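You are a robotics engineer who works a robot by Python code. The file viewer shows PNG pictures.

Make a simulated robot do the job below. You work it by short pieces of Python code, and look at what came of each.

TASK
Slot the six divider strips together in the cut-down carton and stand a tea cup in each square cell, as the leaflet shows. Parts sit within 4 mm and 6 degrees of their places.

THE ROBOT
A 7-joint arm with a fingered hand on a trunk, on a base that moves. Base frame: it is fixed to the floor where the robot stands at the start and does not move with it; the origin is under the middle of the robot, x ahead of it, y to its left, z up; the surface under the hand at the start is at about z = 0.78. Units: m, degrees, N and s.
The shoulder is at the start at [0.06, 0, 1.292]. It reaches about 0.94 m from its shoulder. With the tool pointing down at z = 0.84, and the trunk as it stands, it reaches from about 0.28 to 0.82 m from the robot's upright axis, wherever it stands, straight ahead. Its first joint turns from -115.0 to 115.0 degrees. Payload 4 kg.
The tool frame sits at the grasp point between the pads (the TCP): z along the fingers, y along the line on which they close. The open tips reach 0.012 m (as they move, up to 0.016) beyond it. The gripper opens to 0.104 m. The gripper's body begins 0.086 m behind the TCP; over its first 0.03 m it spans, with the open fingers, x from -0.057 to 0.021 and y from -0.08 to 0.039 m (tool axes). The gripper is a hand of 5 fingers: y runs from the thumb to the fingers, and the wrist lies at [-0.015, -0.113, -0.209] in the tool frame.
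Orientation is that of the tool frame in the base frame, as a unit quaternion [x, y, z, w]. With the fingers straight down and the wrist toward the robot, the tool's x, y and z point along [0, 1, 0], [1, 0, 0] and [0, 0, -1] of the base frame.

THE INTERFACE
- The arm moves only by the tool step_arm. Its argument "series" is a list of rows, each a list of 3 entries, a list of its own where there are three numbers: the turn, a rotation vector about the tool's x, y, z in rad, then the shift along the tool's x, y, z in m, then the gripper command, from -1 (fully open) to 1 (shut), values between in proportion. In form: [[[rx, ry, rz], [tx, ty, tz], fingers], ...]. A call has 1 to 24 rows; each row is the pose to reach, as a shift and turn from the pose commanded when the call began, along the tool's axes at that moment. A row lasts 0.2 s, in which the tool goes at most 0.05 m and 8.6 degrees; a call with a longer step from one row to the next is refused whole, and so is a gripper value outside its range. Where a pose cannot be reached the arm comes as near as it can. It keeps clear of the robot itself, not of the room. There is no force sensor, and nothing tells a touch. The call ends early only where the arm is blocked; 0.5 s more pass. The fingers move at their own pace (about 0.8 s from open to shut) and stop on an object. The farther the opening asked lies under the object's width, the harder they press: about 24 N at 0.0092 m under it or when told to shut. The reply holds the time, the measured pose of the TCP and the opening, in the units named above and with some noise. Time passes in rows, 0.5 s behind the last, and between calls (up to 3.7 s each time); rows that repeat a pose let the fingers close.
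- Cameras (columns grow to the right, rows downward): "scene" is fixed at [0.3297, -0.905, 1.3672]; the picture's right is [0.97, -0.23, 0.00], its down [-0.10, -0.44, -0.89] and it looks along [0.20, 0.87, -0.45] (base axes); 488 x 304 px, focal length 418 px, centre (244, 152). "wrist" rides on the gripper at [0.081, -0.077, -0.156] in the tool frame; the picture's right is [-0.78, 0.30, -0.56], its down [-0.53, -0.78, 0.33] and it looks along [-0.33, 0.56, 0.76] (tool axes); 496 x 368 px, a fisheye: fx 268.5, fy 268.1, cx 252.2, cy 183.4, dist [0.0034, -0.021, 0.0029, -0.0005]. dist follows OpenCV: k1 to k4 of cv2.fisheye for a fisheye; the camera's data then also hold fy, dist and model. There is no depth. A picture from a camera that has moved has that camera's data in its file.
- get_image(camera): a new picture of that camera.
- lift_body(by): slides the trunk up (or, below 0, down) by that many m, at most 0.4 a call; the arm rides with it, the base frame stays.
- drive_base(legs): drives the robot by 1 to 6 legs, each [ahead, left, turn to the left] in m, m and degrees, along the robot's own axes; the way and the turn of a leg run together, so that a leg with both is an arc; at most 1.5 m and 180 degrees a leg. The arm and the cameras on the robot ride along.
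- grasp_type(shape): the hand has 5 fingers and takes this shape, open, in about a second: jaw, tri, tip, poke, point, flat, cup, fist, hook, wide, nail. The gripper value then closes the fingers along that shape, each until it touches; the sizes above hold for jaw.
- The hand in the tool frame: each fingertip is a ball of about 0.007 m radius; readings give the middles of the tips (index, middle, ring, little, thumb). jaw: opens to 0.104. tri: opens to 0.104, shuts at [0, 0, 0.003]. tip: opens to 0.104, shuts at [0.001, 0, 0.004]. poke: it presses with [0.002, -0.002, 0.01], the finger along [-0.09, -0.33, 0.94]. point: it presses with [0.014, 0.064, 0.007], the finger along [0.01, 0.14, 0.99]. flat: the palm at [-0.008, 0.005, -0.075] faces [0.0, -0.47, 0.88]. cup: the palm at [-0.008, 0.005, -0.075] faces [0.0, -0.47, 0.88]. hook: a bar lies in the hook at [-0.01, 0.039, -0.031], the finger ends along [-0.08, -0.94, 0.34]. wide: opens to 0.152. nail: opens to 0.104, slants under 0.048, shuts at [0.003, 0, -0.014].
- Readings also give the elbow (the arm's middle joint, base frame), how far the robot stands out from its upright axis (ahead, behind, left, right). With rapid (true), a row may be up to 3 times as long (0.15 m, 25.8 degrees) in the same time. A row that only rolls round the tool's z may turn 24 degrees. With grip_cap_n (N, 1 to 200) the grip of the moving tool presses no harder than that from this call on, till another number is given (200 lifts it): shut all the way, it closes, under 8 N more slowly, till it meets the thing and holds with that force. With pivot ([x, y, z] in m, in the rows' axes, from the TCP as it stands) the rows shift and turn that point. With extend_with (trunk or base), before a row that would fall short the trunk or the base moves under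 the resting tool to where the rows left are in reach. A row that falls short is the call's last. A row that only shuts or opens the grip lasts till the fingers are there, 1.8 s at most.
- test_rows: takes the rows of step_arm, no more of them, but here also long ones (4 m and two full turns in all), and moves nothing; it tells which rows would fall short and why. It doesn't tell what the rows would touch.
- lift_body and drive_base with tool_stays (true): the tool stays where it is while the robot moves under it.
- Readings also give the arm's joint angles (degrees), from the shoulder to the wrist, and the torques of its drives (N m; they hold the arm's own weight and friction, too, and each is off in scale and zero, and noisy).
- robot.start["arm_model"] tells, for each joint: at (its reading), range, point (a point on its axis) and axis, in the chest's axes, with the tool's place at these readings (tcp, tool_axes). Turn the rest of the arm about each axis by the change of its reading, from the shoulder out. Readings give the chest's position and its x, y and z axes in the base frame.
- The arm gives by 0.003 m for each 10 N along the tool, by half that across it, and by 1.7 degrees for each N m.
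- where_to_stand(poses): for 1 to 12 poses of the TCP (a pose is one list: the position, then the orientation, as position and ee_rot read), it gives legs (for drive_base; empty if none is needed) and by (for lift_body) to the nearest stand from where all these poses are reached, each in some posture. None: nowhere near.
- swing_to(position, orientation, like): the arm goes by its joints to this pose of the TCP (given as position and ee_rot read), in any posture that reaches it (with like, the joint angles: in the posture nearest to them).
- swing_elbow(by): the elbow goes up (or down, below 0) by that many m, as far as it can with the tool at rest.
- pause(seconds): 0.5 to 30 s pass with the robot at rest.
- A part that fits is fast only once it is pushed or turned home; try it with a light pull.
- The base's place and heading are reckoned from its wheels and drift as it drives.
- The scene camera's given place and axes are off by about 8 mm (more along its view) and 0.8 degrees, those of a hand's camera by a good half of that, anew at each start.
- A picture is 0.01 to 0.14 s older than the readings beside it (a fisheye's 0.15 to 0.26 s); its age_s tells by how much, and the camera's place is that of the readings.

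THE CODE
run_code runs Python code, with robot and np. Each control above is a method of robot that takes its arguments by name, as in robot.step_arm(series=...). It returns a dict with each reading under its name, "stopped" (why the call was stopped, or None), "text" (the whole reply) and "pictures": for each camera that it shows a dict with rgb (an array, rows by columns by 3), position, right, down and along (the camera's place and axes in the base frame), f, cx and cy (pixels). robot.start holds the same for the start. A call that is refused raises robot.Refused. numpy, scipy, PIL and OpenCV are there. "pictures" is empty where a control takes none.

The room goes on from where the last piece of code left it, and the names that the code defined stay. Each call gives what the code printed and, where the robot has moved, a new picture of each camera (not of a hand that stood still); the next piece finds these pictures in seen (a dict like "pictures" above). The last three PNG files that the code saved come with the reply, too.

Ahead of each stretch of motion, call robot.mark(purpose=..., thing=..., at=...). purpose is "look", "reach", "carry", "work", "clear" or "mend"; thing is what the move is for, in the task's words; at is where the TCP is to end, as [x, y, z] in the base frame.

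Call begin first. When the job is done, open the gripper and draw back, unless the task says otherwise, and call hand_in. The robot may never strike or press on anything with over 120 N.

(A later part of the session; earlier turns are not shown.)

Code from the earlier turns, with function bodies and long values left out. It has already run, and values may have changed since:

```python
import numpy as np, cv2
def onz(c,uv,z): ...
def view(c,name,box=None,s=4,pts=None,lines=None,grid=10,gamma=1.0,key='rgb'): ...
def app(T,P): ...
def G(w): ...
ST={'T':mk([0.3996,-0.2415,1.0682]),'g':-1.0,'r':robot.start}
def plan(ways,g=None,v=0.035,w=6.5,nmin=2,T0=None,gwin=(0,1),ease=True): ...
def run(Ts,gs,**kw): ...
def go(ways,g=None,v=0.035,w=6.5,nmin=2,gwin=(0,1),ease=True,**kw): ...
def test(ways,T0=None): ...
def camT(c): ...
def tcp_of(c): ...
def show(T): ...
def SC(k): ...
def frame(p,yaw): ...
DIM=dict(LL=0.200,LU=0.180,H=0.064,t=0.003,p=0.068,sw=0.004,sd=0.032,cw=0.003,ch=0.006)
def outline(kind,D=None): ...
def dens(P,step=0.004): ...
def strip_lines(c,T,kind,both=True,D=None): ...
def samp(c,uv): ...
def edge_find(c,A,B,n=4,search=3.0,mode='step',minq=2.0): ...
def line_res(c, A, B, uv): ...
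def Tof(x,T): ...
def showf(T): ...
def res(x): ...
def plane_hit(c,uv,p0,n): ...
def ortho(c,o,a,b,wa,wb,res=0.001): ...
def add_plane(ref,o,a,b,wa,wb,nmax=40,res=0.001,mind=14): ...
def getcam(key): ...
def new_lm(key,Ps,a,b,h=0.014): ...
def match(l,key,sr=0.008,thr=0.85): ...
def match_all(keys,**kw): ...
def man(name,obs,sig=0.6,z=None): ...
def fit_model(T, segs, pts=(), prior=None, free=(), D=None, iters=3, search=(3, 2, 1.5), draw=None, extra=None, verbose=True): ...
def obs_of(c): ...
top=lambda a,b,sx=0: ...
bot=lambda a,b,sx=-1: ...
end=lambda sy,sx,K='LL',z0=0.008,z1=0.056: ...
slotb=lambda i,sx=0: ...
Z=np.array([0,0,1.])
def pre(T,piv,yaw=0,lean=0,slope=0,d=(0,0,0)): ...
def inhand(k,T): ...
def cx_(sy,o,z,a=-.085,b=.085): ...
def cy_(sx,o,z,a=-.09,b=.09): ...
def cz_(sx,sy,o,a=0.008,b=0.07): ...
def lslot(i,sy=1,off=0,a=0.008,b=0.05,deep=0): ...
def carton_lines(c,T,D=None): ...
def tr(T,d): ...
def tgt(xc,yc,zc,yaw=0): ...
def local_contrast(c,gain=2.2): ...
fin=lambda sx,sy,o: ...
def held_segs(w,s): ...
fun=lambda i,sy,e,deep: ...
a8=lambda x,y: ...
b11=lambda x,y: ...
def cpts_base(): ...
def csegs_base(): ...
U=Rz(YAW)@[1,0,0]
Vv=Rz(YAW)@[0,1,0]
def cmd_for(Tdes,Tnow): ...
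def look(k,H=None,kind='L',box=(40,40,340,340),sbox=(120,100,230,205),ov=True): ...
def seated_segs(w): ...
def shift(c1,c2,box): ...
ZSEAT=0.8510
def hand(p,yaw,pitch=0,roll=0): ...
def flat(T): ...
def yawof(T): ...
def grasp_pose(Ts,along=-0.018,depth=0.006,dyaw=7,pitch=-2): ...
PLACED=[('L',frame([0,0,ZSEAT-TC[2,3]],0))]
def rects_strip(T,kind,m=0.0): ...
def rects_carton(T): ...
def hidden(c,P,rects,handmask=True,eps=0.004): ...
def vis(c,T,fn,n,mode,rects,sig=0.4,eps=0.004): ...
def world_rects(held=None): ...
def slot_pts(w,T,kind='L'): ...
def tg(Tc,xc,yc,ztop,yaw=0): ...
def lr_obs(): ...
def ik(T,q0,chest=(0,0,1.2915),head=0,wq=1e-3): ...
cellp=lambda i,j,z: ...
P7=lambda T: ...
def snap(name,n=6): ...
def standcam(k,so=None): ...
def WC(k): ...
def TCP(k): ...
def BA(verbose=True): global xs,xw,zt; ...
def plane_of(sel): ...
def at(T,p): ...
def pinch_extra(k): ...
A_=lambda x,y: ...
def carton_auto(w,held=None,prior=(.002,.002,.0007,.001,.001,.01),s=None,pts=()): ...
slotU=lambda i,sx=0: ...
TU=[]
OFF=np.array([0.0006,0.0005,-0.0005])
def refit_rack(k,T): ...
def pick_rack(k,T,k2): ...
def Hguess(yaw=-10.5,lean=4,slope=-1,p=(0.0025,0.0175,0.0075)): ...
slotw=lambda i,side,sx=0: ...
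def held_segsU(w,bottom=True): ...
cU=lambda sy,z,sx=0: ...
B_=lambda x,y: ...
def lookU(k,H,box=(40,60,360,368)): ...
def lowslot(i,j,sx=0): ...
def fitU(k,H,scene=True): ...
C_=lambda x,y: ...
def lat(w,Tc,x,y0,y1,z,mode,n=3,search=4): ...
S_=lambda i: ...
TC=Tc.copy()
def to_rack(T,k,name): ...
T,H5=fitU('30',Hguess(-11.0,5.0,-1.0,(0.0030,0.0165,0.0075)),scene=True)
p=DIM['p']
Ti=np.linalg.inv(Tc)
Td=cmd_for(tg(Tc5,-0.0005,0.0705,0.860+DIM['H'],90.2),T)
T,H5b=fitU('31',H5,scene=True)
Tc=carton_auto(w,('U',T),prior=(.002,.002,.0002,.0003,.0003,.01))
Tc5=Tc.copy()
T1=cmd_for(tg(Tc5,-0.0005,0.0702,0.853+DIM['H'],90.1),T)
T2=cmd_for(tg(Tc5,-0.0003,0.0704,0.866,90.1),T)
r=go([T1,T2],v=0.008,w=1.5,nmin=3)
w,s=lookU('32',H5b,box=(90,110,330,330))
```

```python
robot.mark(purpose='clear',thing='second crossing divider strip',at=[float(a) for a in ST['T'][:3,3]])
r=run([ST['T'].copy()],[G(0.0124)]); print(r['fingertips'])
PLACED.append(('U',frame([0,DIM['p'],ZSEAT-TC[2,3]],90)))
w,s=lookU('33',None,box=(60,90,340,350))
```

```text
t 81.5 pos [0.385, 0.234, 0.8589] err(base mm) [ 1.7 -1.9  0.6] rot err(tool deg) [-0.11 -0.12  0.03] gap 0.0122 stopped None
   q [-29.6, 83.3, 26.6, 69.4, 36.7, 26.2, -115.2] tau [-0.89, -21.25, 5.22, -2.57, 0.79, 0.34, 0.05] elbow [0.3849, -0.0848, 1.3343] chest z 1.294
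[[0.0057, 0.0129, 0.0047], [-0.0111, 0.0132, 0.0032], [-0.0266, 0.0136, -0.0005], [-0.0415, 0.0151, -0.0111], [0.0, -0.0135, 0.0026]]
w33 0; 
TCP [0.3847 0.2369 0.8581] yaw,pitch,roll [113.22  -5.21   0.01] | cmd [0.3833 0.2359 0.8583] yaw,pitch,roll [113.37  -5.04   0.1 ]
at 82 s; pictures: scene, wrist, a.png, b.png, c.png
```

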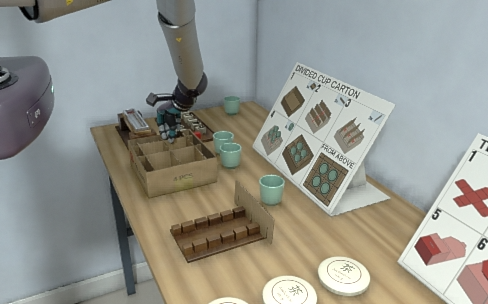

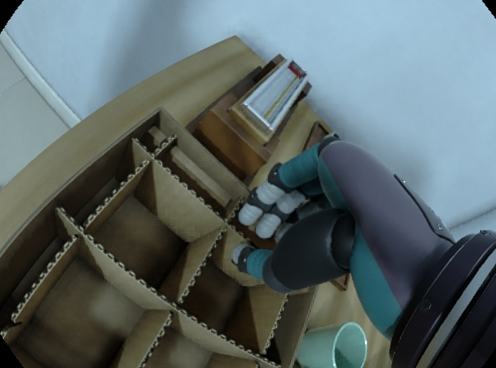

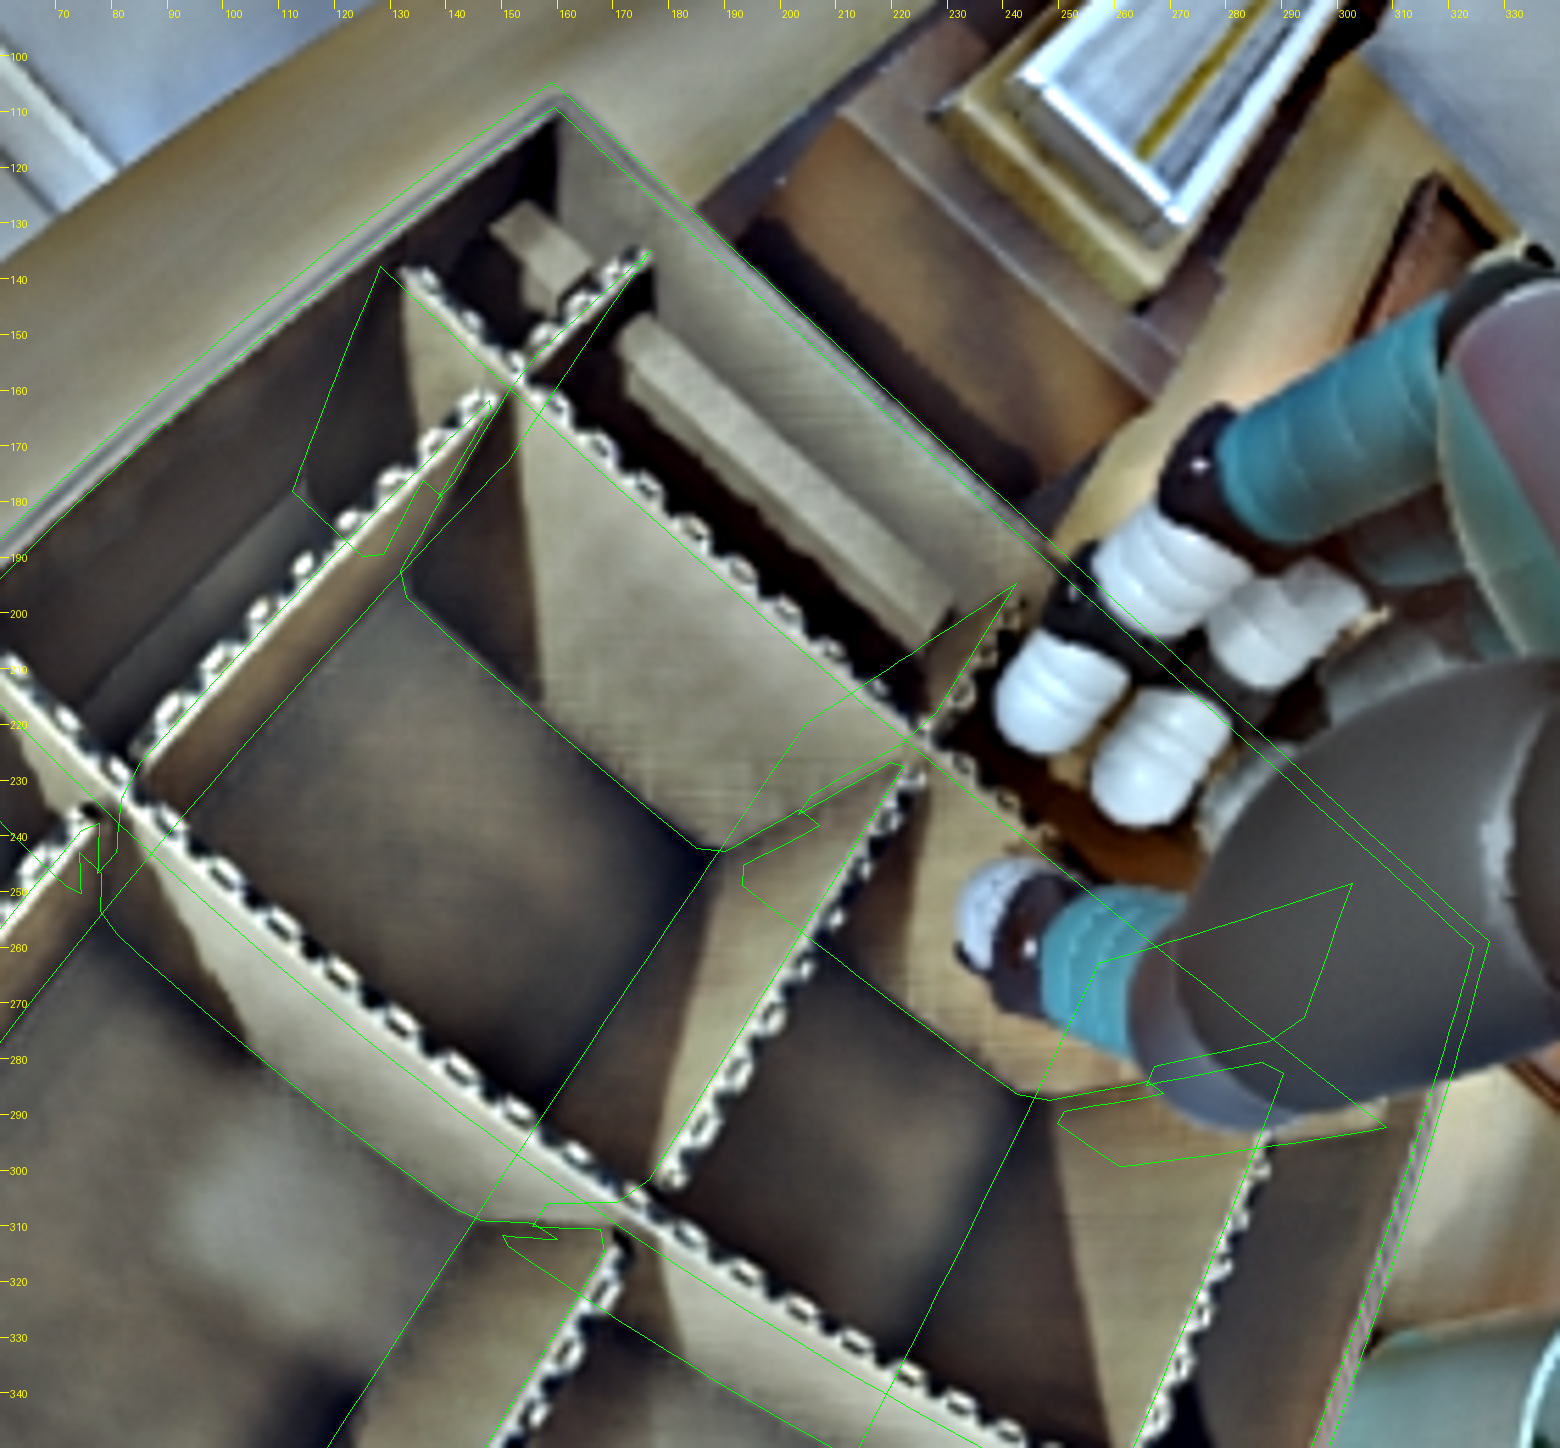

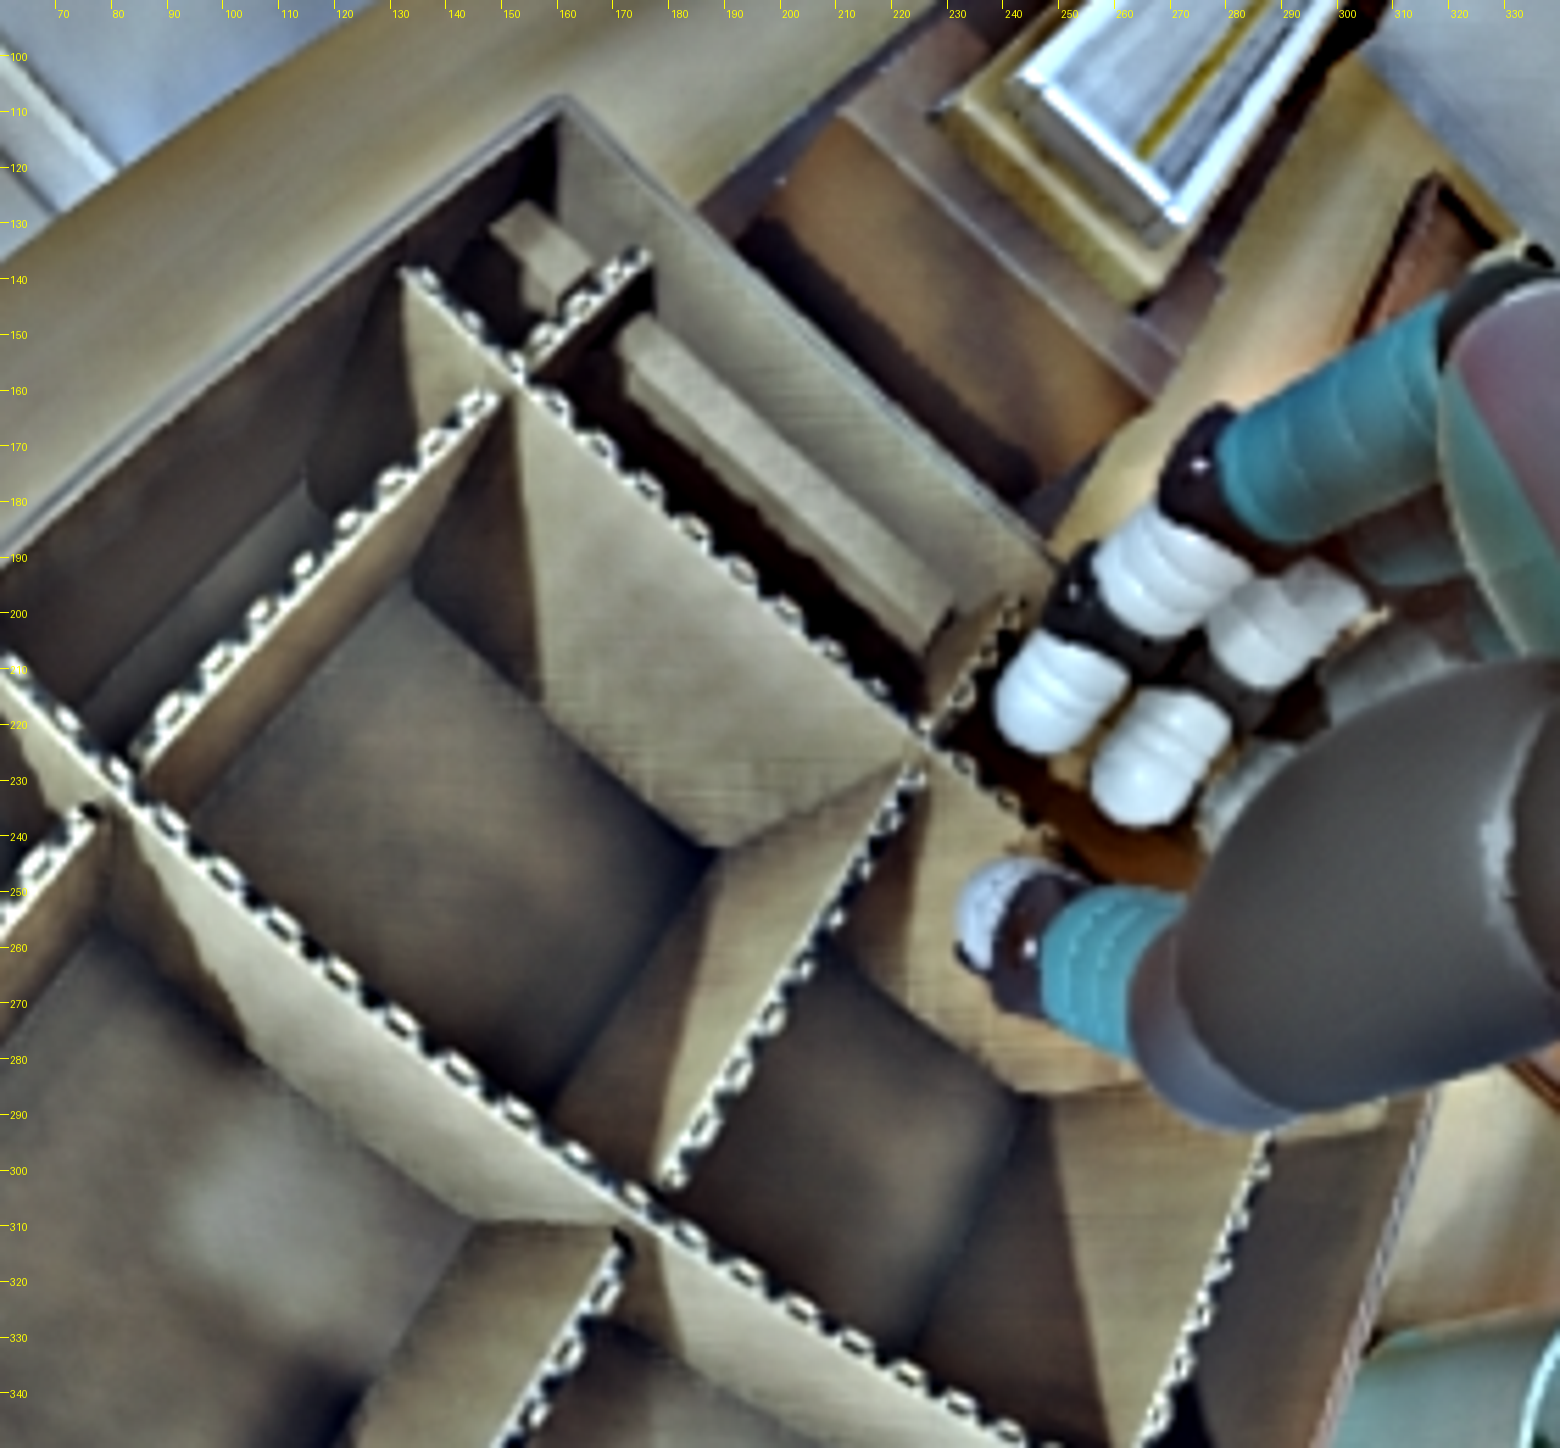

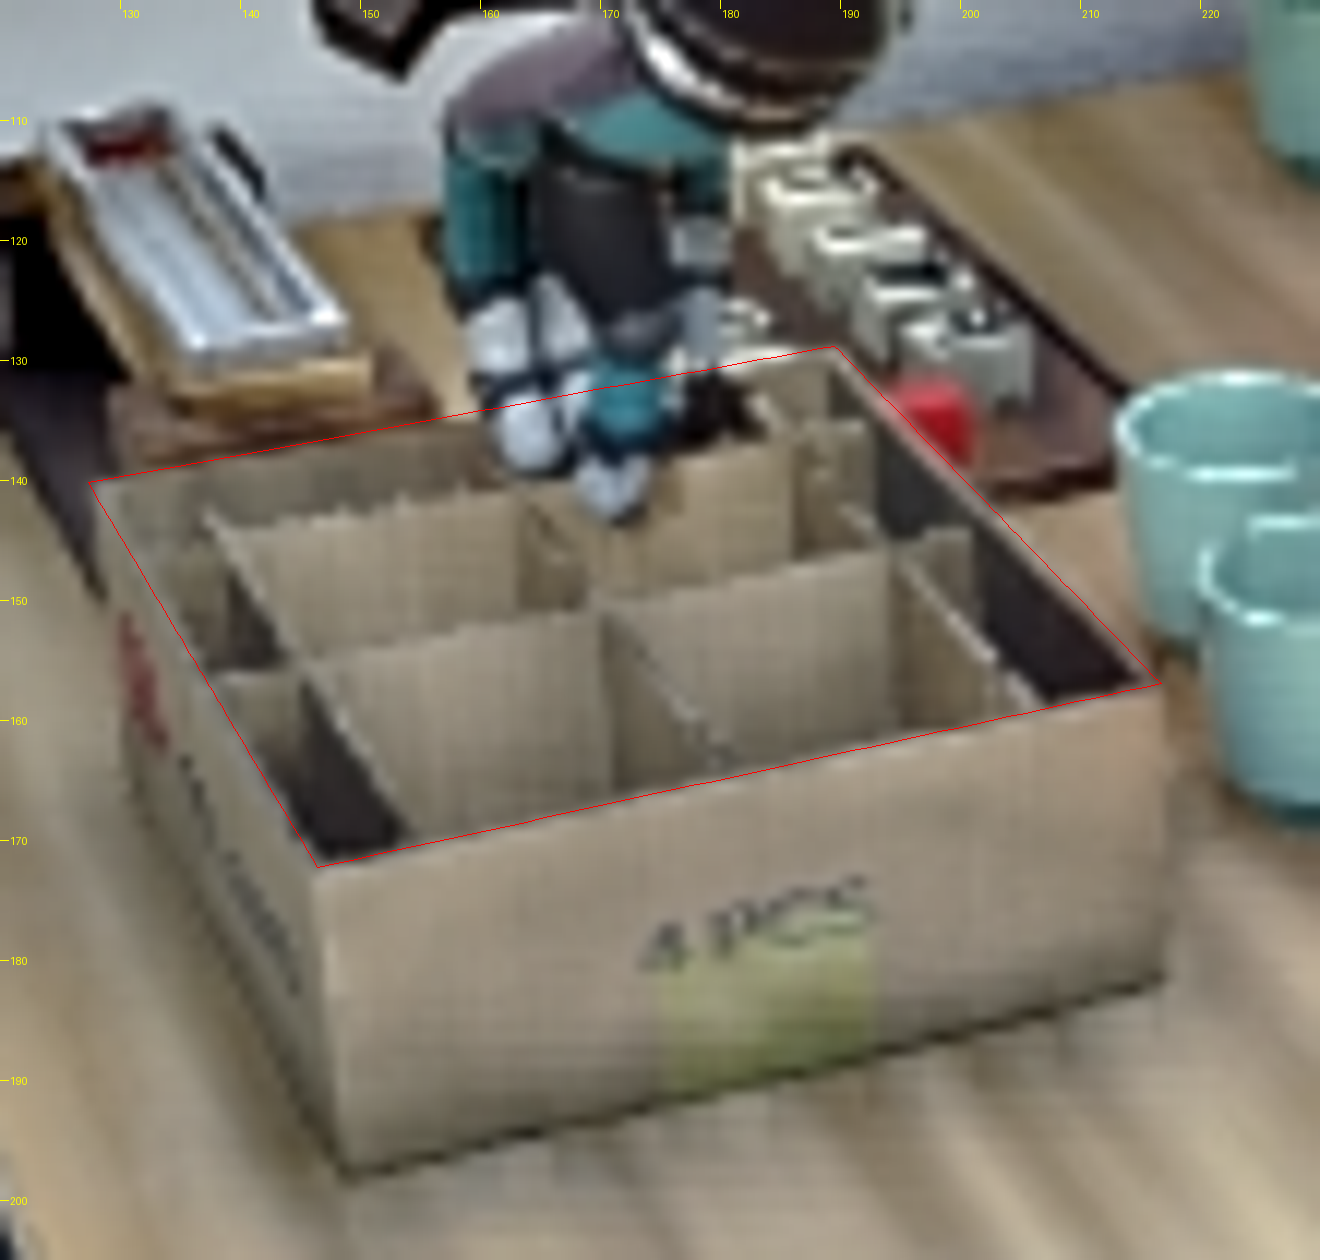

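```python
TU[2]=to_rack(tr(TU[2],0.001*U),'34','third crossing divider strip')
```

```text
t 86.0 pos [0.545, -0.1503, 0.8823] err(base mm) [ 0.  -3.2 -0.1] rot err(tool deg) [ 0.37  0.07 -0.1 ] gap 0.0123 stopped None
   q [44.4, 97.9, 58.0, 108.7, 24.2, -45.6, -99.3] tau [-0.99, -14.93, 8.0, 2.85, -0.3, 0.08, 0.04] elbow [0.3282, -0.4984, 1.2438] chest z 1.2912
[[0.0057, 0.0129, 0.0047], [-0.0109, 0.0134, 0.0037], [-0.0266, 0.0136, -0.0005], [-0.0423, 0.0159, -0.0117], [0.0, -0.0135, 0.0026]]
w34 67; 
[ 0.5443 -0.1482  0.8818] yaw,pitch,roll [18.54 -3.69  0.09] | [ 0.545  -0.1471  0.8824] yaw,pitch,roll [18.64 -4.   -0.  ]
[ 0.5449 -0.1305  0.854 ] yaw, lean(about y), slope(about x) [12.7   3.74  0.04] sd mm [0.37 0.24 0.67] deg [0.11 0.42 0.19] {}
  res px {0: [-0.2, 0.3, 0.0, 0.2, -0.2], 1: [-0.1, -0.3, -0.0], 2: [0.4, 0.7], 3: [0.0, 0.0], 4: [0.3], 5: [0.1], 6: [-0.1]} rest []
at 86 s; pictures: scene, wrist, a.png, b.png
```

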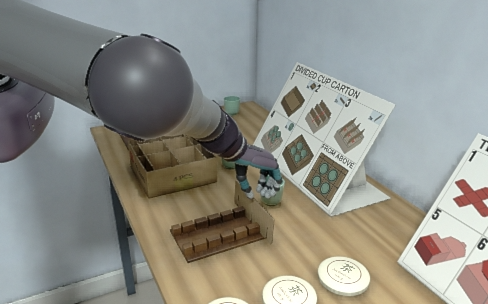

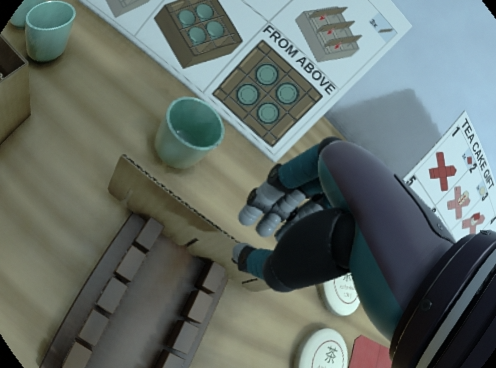

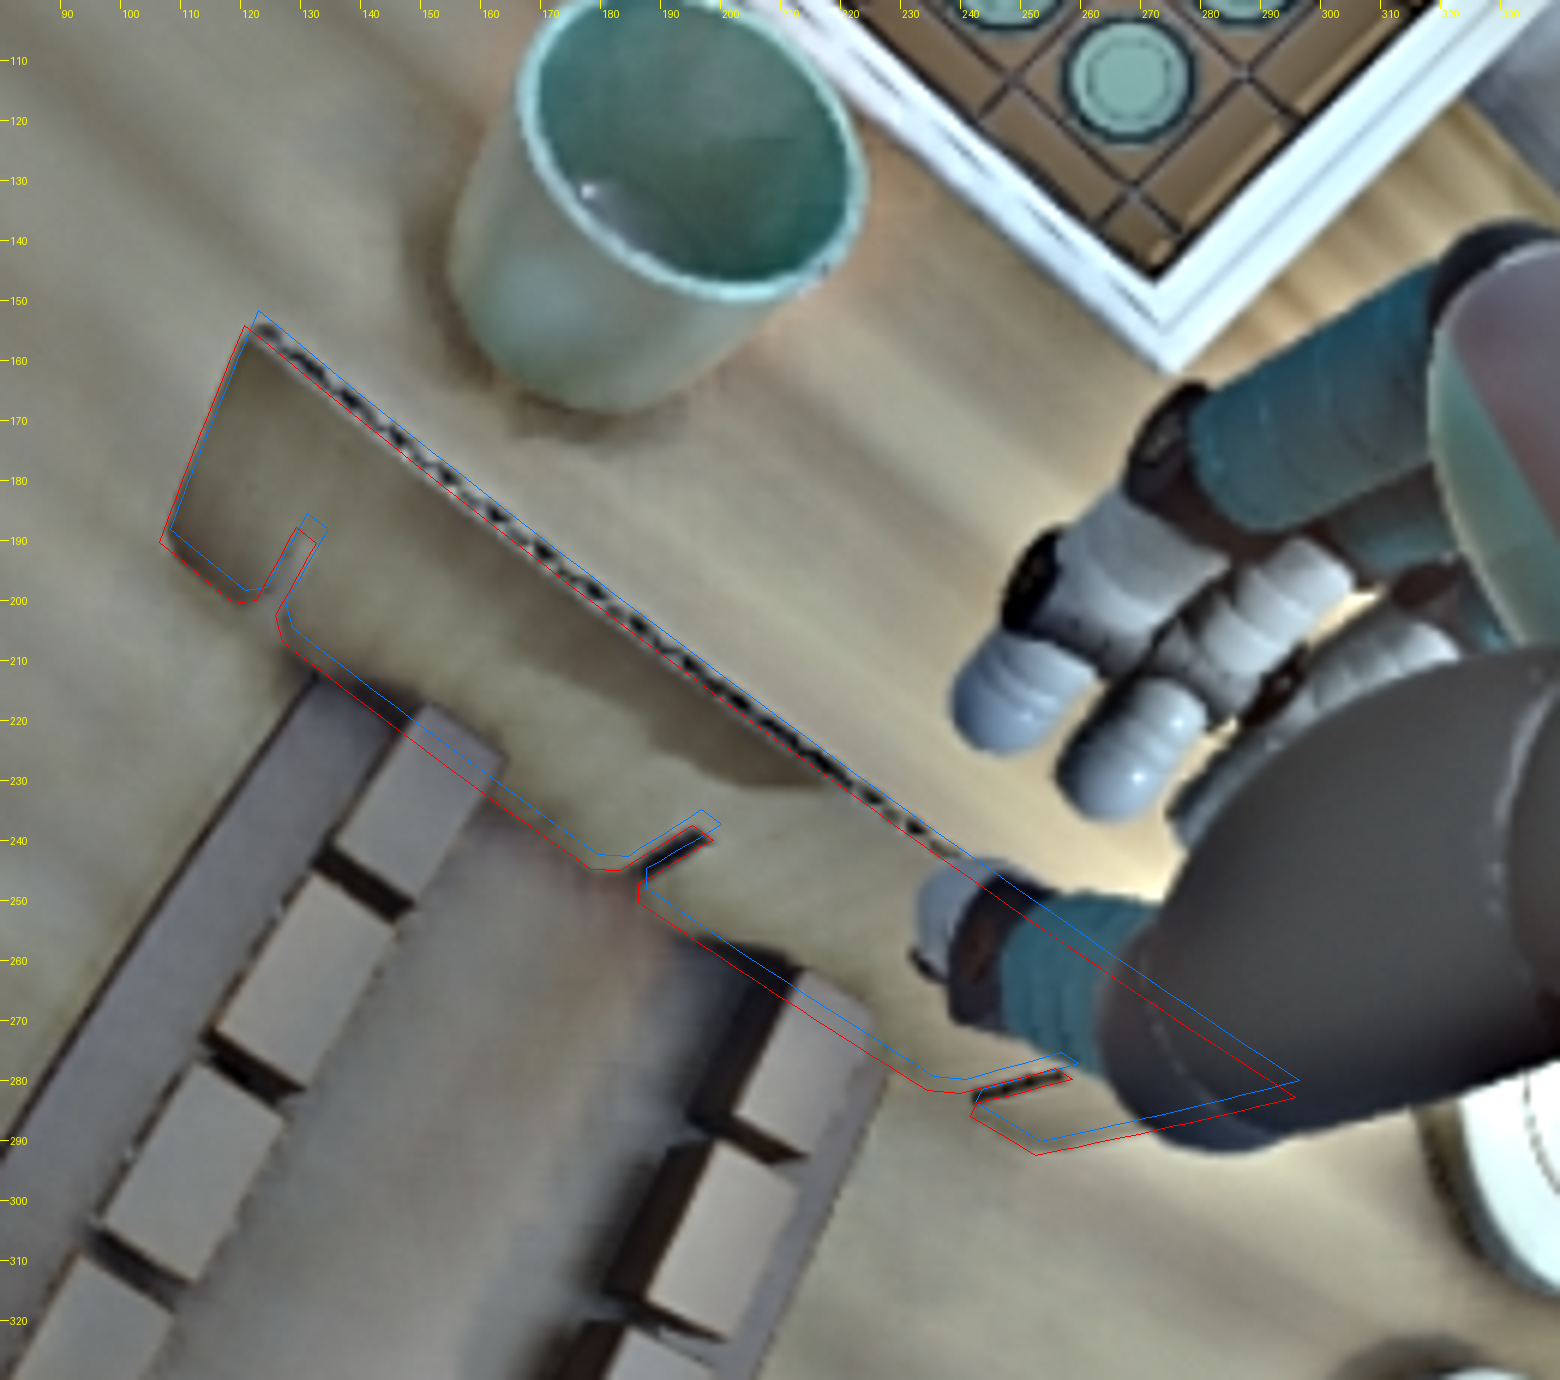

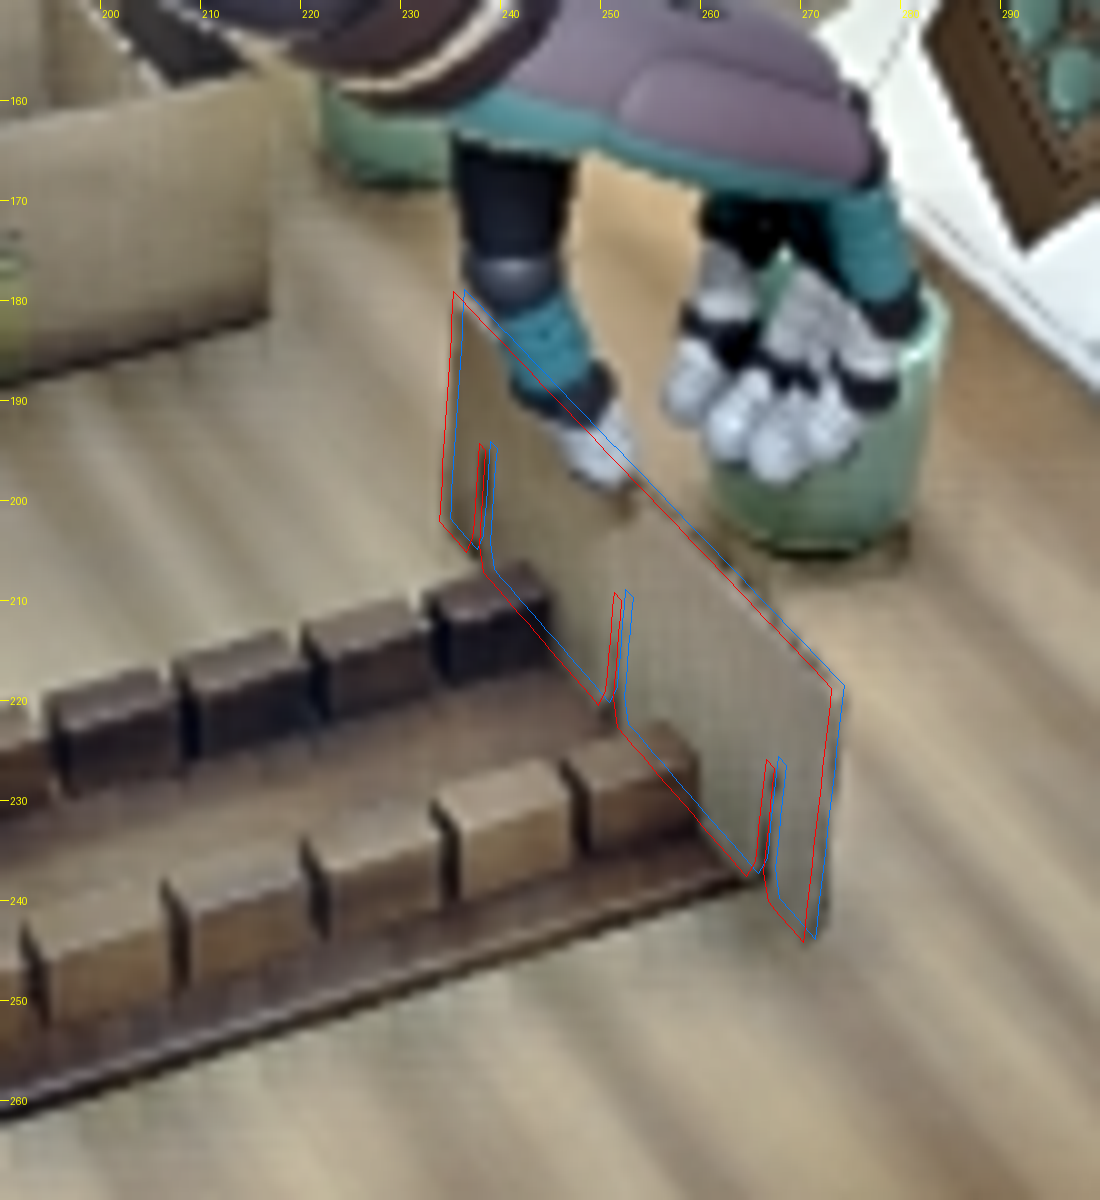

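```python
Tg=pick_rack('34',tr(TU[2],-0.0012*U),'x')
w,s=snap('35'); match_all(['w35']); BA(False); w,s=WC('35'),SC('35')
print(show(TCP('35')),'|',show(ST['T']))
H=Hguess(-10.3,5.1,-1.2,(0.003,0.0166,0.0078))
T0=ST['T'].copy()
TC=Tc5.copy()
Te=tr(tg(TC,-0.0004,-DIM['p'],0.872+DIM['H'],90)@np.linalg.inv(H),-OFF)
T1=tr(T0,0.035*Z); T2=tr(T0,0.088*Z+0.012*Vv-0.008*U)
mid=0.5*(T2[:3,3]+Te[:3,3])
ways=[T1,T2,hand(mid+[0.01,0,0.014],64,-4.5),Te]
print(show(Te)); test(ways)
Ts,gs=plan(ways,v=0.036,w=7.5); print(len(Ts))
for T in Ts[::2]: 
    S=T@H; print(np.round(T[:3,3],3), np.round(app(S,[[0,.0915,-.0655],[0,-.0915,-.0655]]),3).tolist())
view(local_contrast(w),'a.png',(60,80,360,340),5,lines=strip_lines(w,TCP('35')@H,'U'))
```

```text
t 88.5 pos [0.5477, -0.1483, 0.8467] err(base mm) [-0.4 -1.  -0.4] rot err(tool deg) [ 0.24 -0.1   0.05] gap 0.0 stopped None
   q [43.6, 103.1, 55.9, 104.0, 18.7, -44.2, -98.5] tau [-1.0, -15.78, 7.99, 2.72, -0.3, 0.1, 0.06] elbow [0.3263, -0.4911, 1.2134] chest z 1.2938
[[0.0051, 0.0062, 0.0043], [-0.0108, 0.006, 0.0031], [-0.028, 0.0039, 0.0008], [-0.0435, 0.0046, -0.0119], [-0.0005, -0.0081, 0.0024]]
w35 47; 
[ 0.5477 -0.1466  0.8467] yaw,pitch,roll [18.64 -4.01 -0.17] | [ 0.5481 -0.1473  0.8471] yaw,pitch,roll [18.8  -4.31 -0.09]
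[0.414  0.0966 0.9299] yaw,pitch,roll [112.66  -5.23   0.27]
every row is in reach
fingertips at the last pose, as now bent (base frame): [[0.408, 0.099, 0.926], [0.423, 0.105, 0.927], [0.439, 0.109, 0.929], [0.454, 0.114, 0.941], [0.417, 0.089, 0.926]]
21
[ 0.548 -0.147  0.85 ] [[0.531, -0.041, 0.792], [0.558, -0.222, 0.794]]
[ 0.548 -0.147  0.877] [[0.531, -0.041, 0.819], [0.558, -0.222, 0.82]]
[ 0.541 -0.141  0.928] [[0.523, -0.035, 0.87], [0.55, -0.216, 0.872]]
[ 0.518 -0.099  0.943] [[0.479, 0.001, 0.885], [0.543, -0.17, 0.886]]
[ 0.505 -0.065  0.945] [[0.442, 0.023, 0.887], [0.547, -0.128, 0.889]]
[ 0.491 -0.032  0.946] [[0.409, 0.038, 0.888], [0.547, -0.082, 0.89]]
[0.473 0.004 0.946] [[0.375, 0.051, 0.888], [0.539, -0.031, 0.889]]
[0.452 0.039 0.942] [[0.346, 0.06, 0.884], [0.525, 0.023, 0.885]]
[0.432 0.071 0.936] [[0.324, 0.067, 0.879], [0.507, 0.072, 0.879]]
[0.419 0.09  0.932] [[0.312, 0.071, 0.874], [0.492, 0.102, 0.874]]
[0.414 0.097 0.93 ] [[0.309, 0.073, 0.872], [0.487, 0.112, 0.872]]
at 89 s; pictures: scene, wrist, a.png
```

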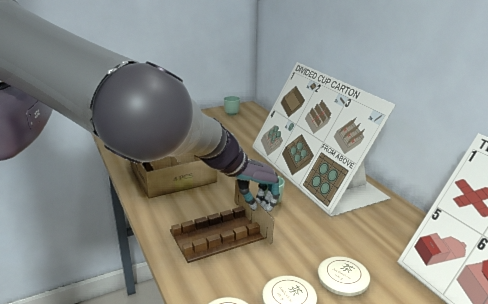

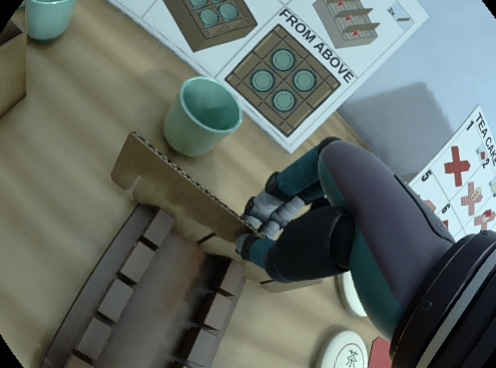

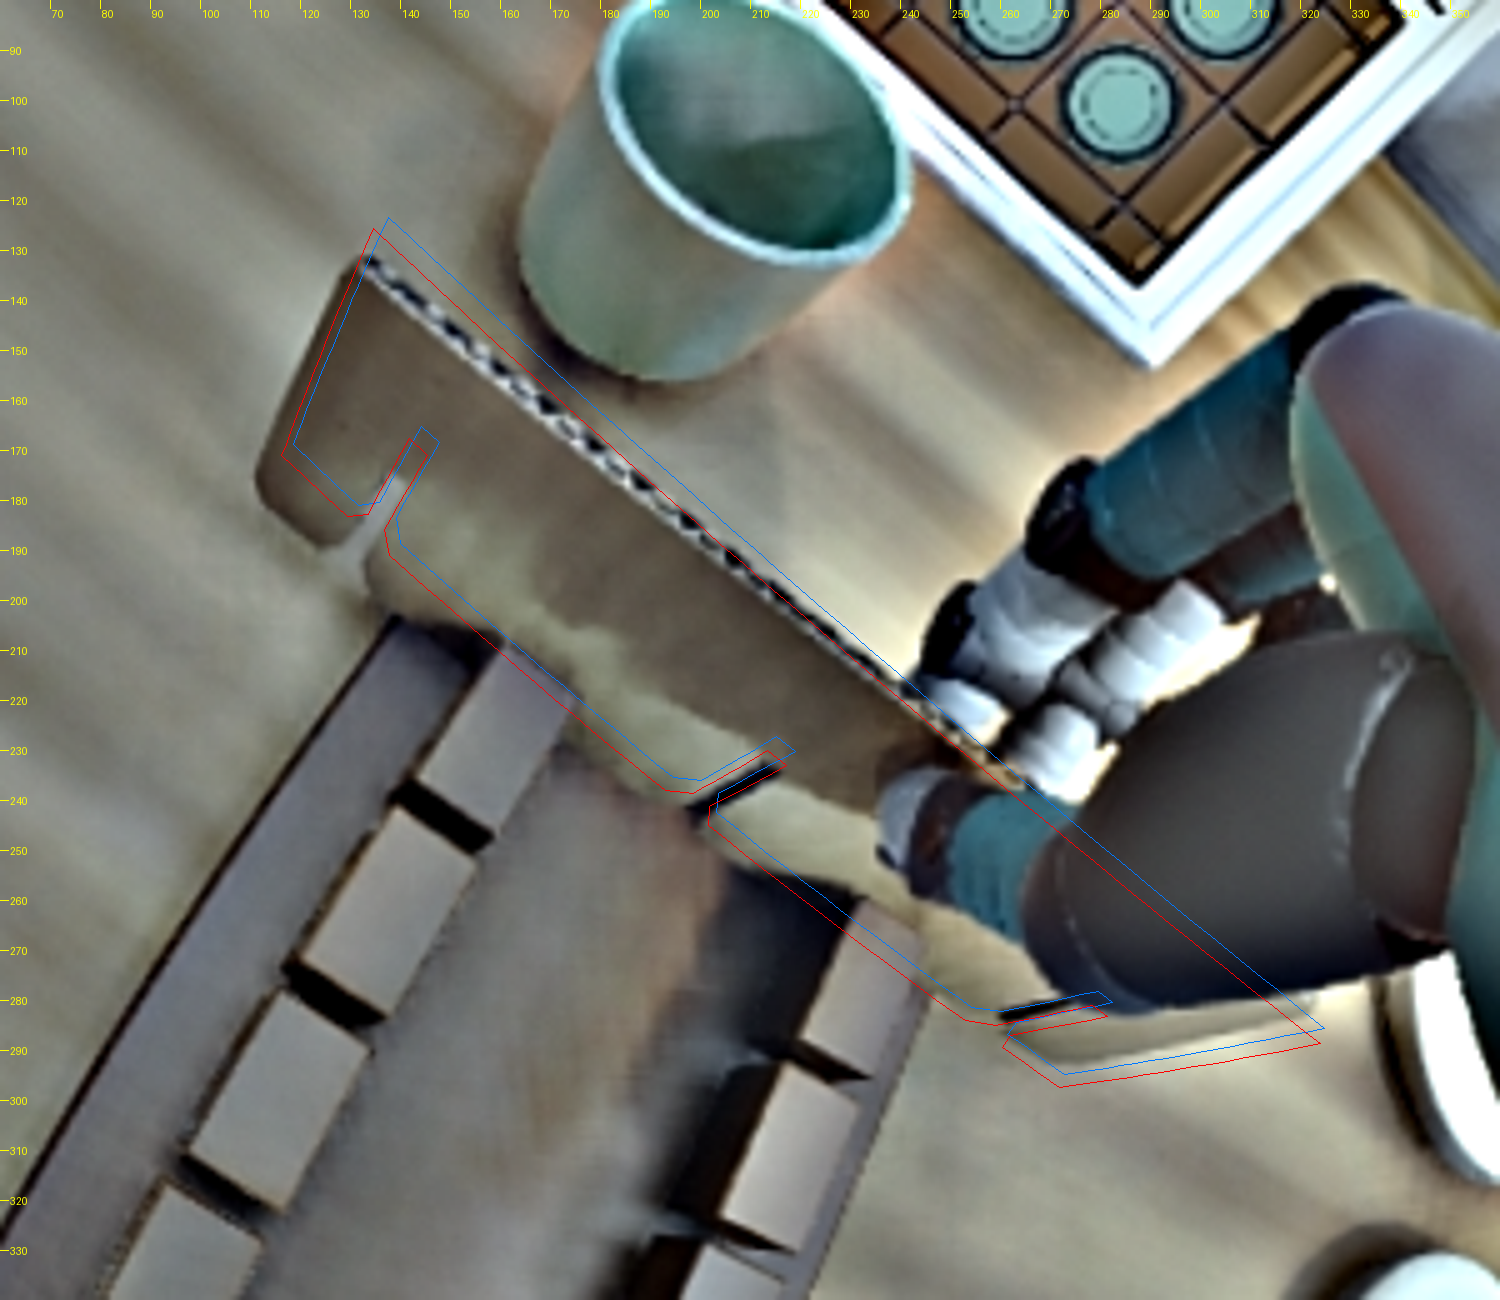

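```python
robot.mark(purpose='carry',thing='third crossing divider strip',at=[float(a) for a in (tg(TC,0,-DIM['p'],0.866,90)@np.linalg.inv(H))[:3,3]])
r=run(Ts,gs); print(r['fingertips'])
w,s=lookU('36',H,box=(80,90,340,350))
```

```text
t 93.9 pos [0.4144, 0.0951, 0.9295] err(base mm) [ 0.4 -1.5 -0.4] rot err(tool deg) [0.02 0.08 0.17] gap 0.0 stopped None
   q [-10.5, 68.8, 27.2, 91.0, 37.0, 29.2, -125.0] tau [-0.66, -19.24, 5.25, -1.54, 0.77, 0.39, 0.01] elbow [0.3999, -0.2006, 1.4177] chest z 1.2932
[[0.0061, 0.0085, 0.0045], [-0.0099, 0.0059, 0.0024], [-0.0277, 0.0022, -0.0003], [-0.0435, 0.0046, -0.0119], [0.0008, -0.0062, 0.0023]]
w36 10; 
TCP [0.4153 0.0973 0.9284] yaw,pitch,roll [112.52  -5.31   0.28] | cmd [0.414  0.0966 0.9299] yaw,pitch,roll [112.66  -5.23   0.27]
rel carton (if unslipped) [ 0.0003 -0.071   0.1556] yaw, lean(about y), slope(about x) [89.86 -0.07  0.02]
at 94 s; pictures: scene, wrist, a.png, b.png, c.png
```

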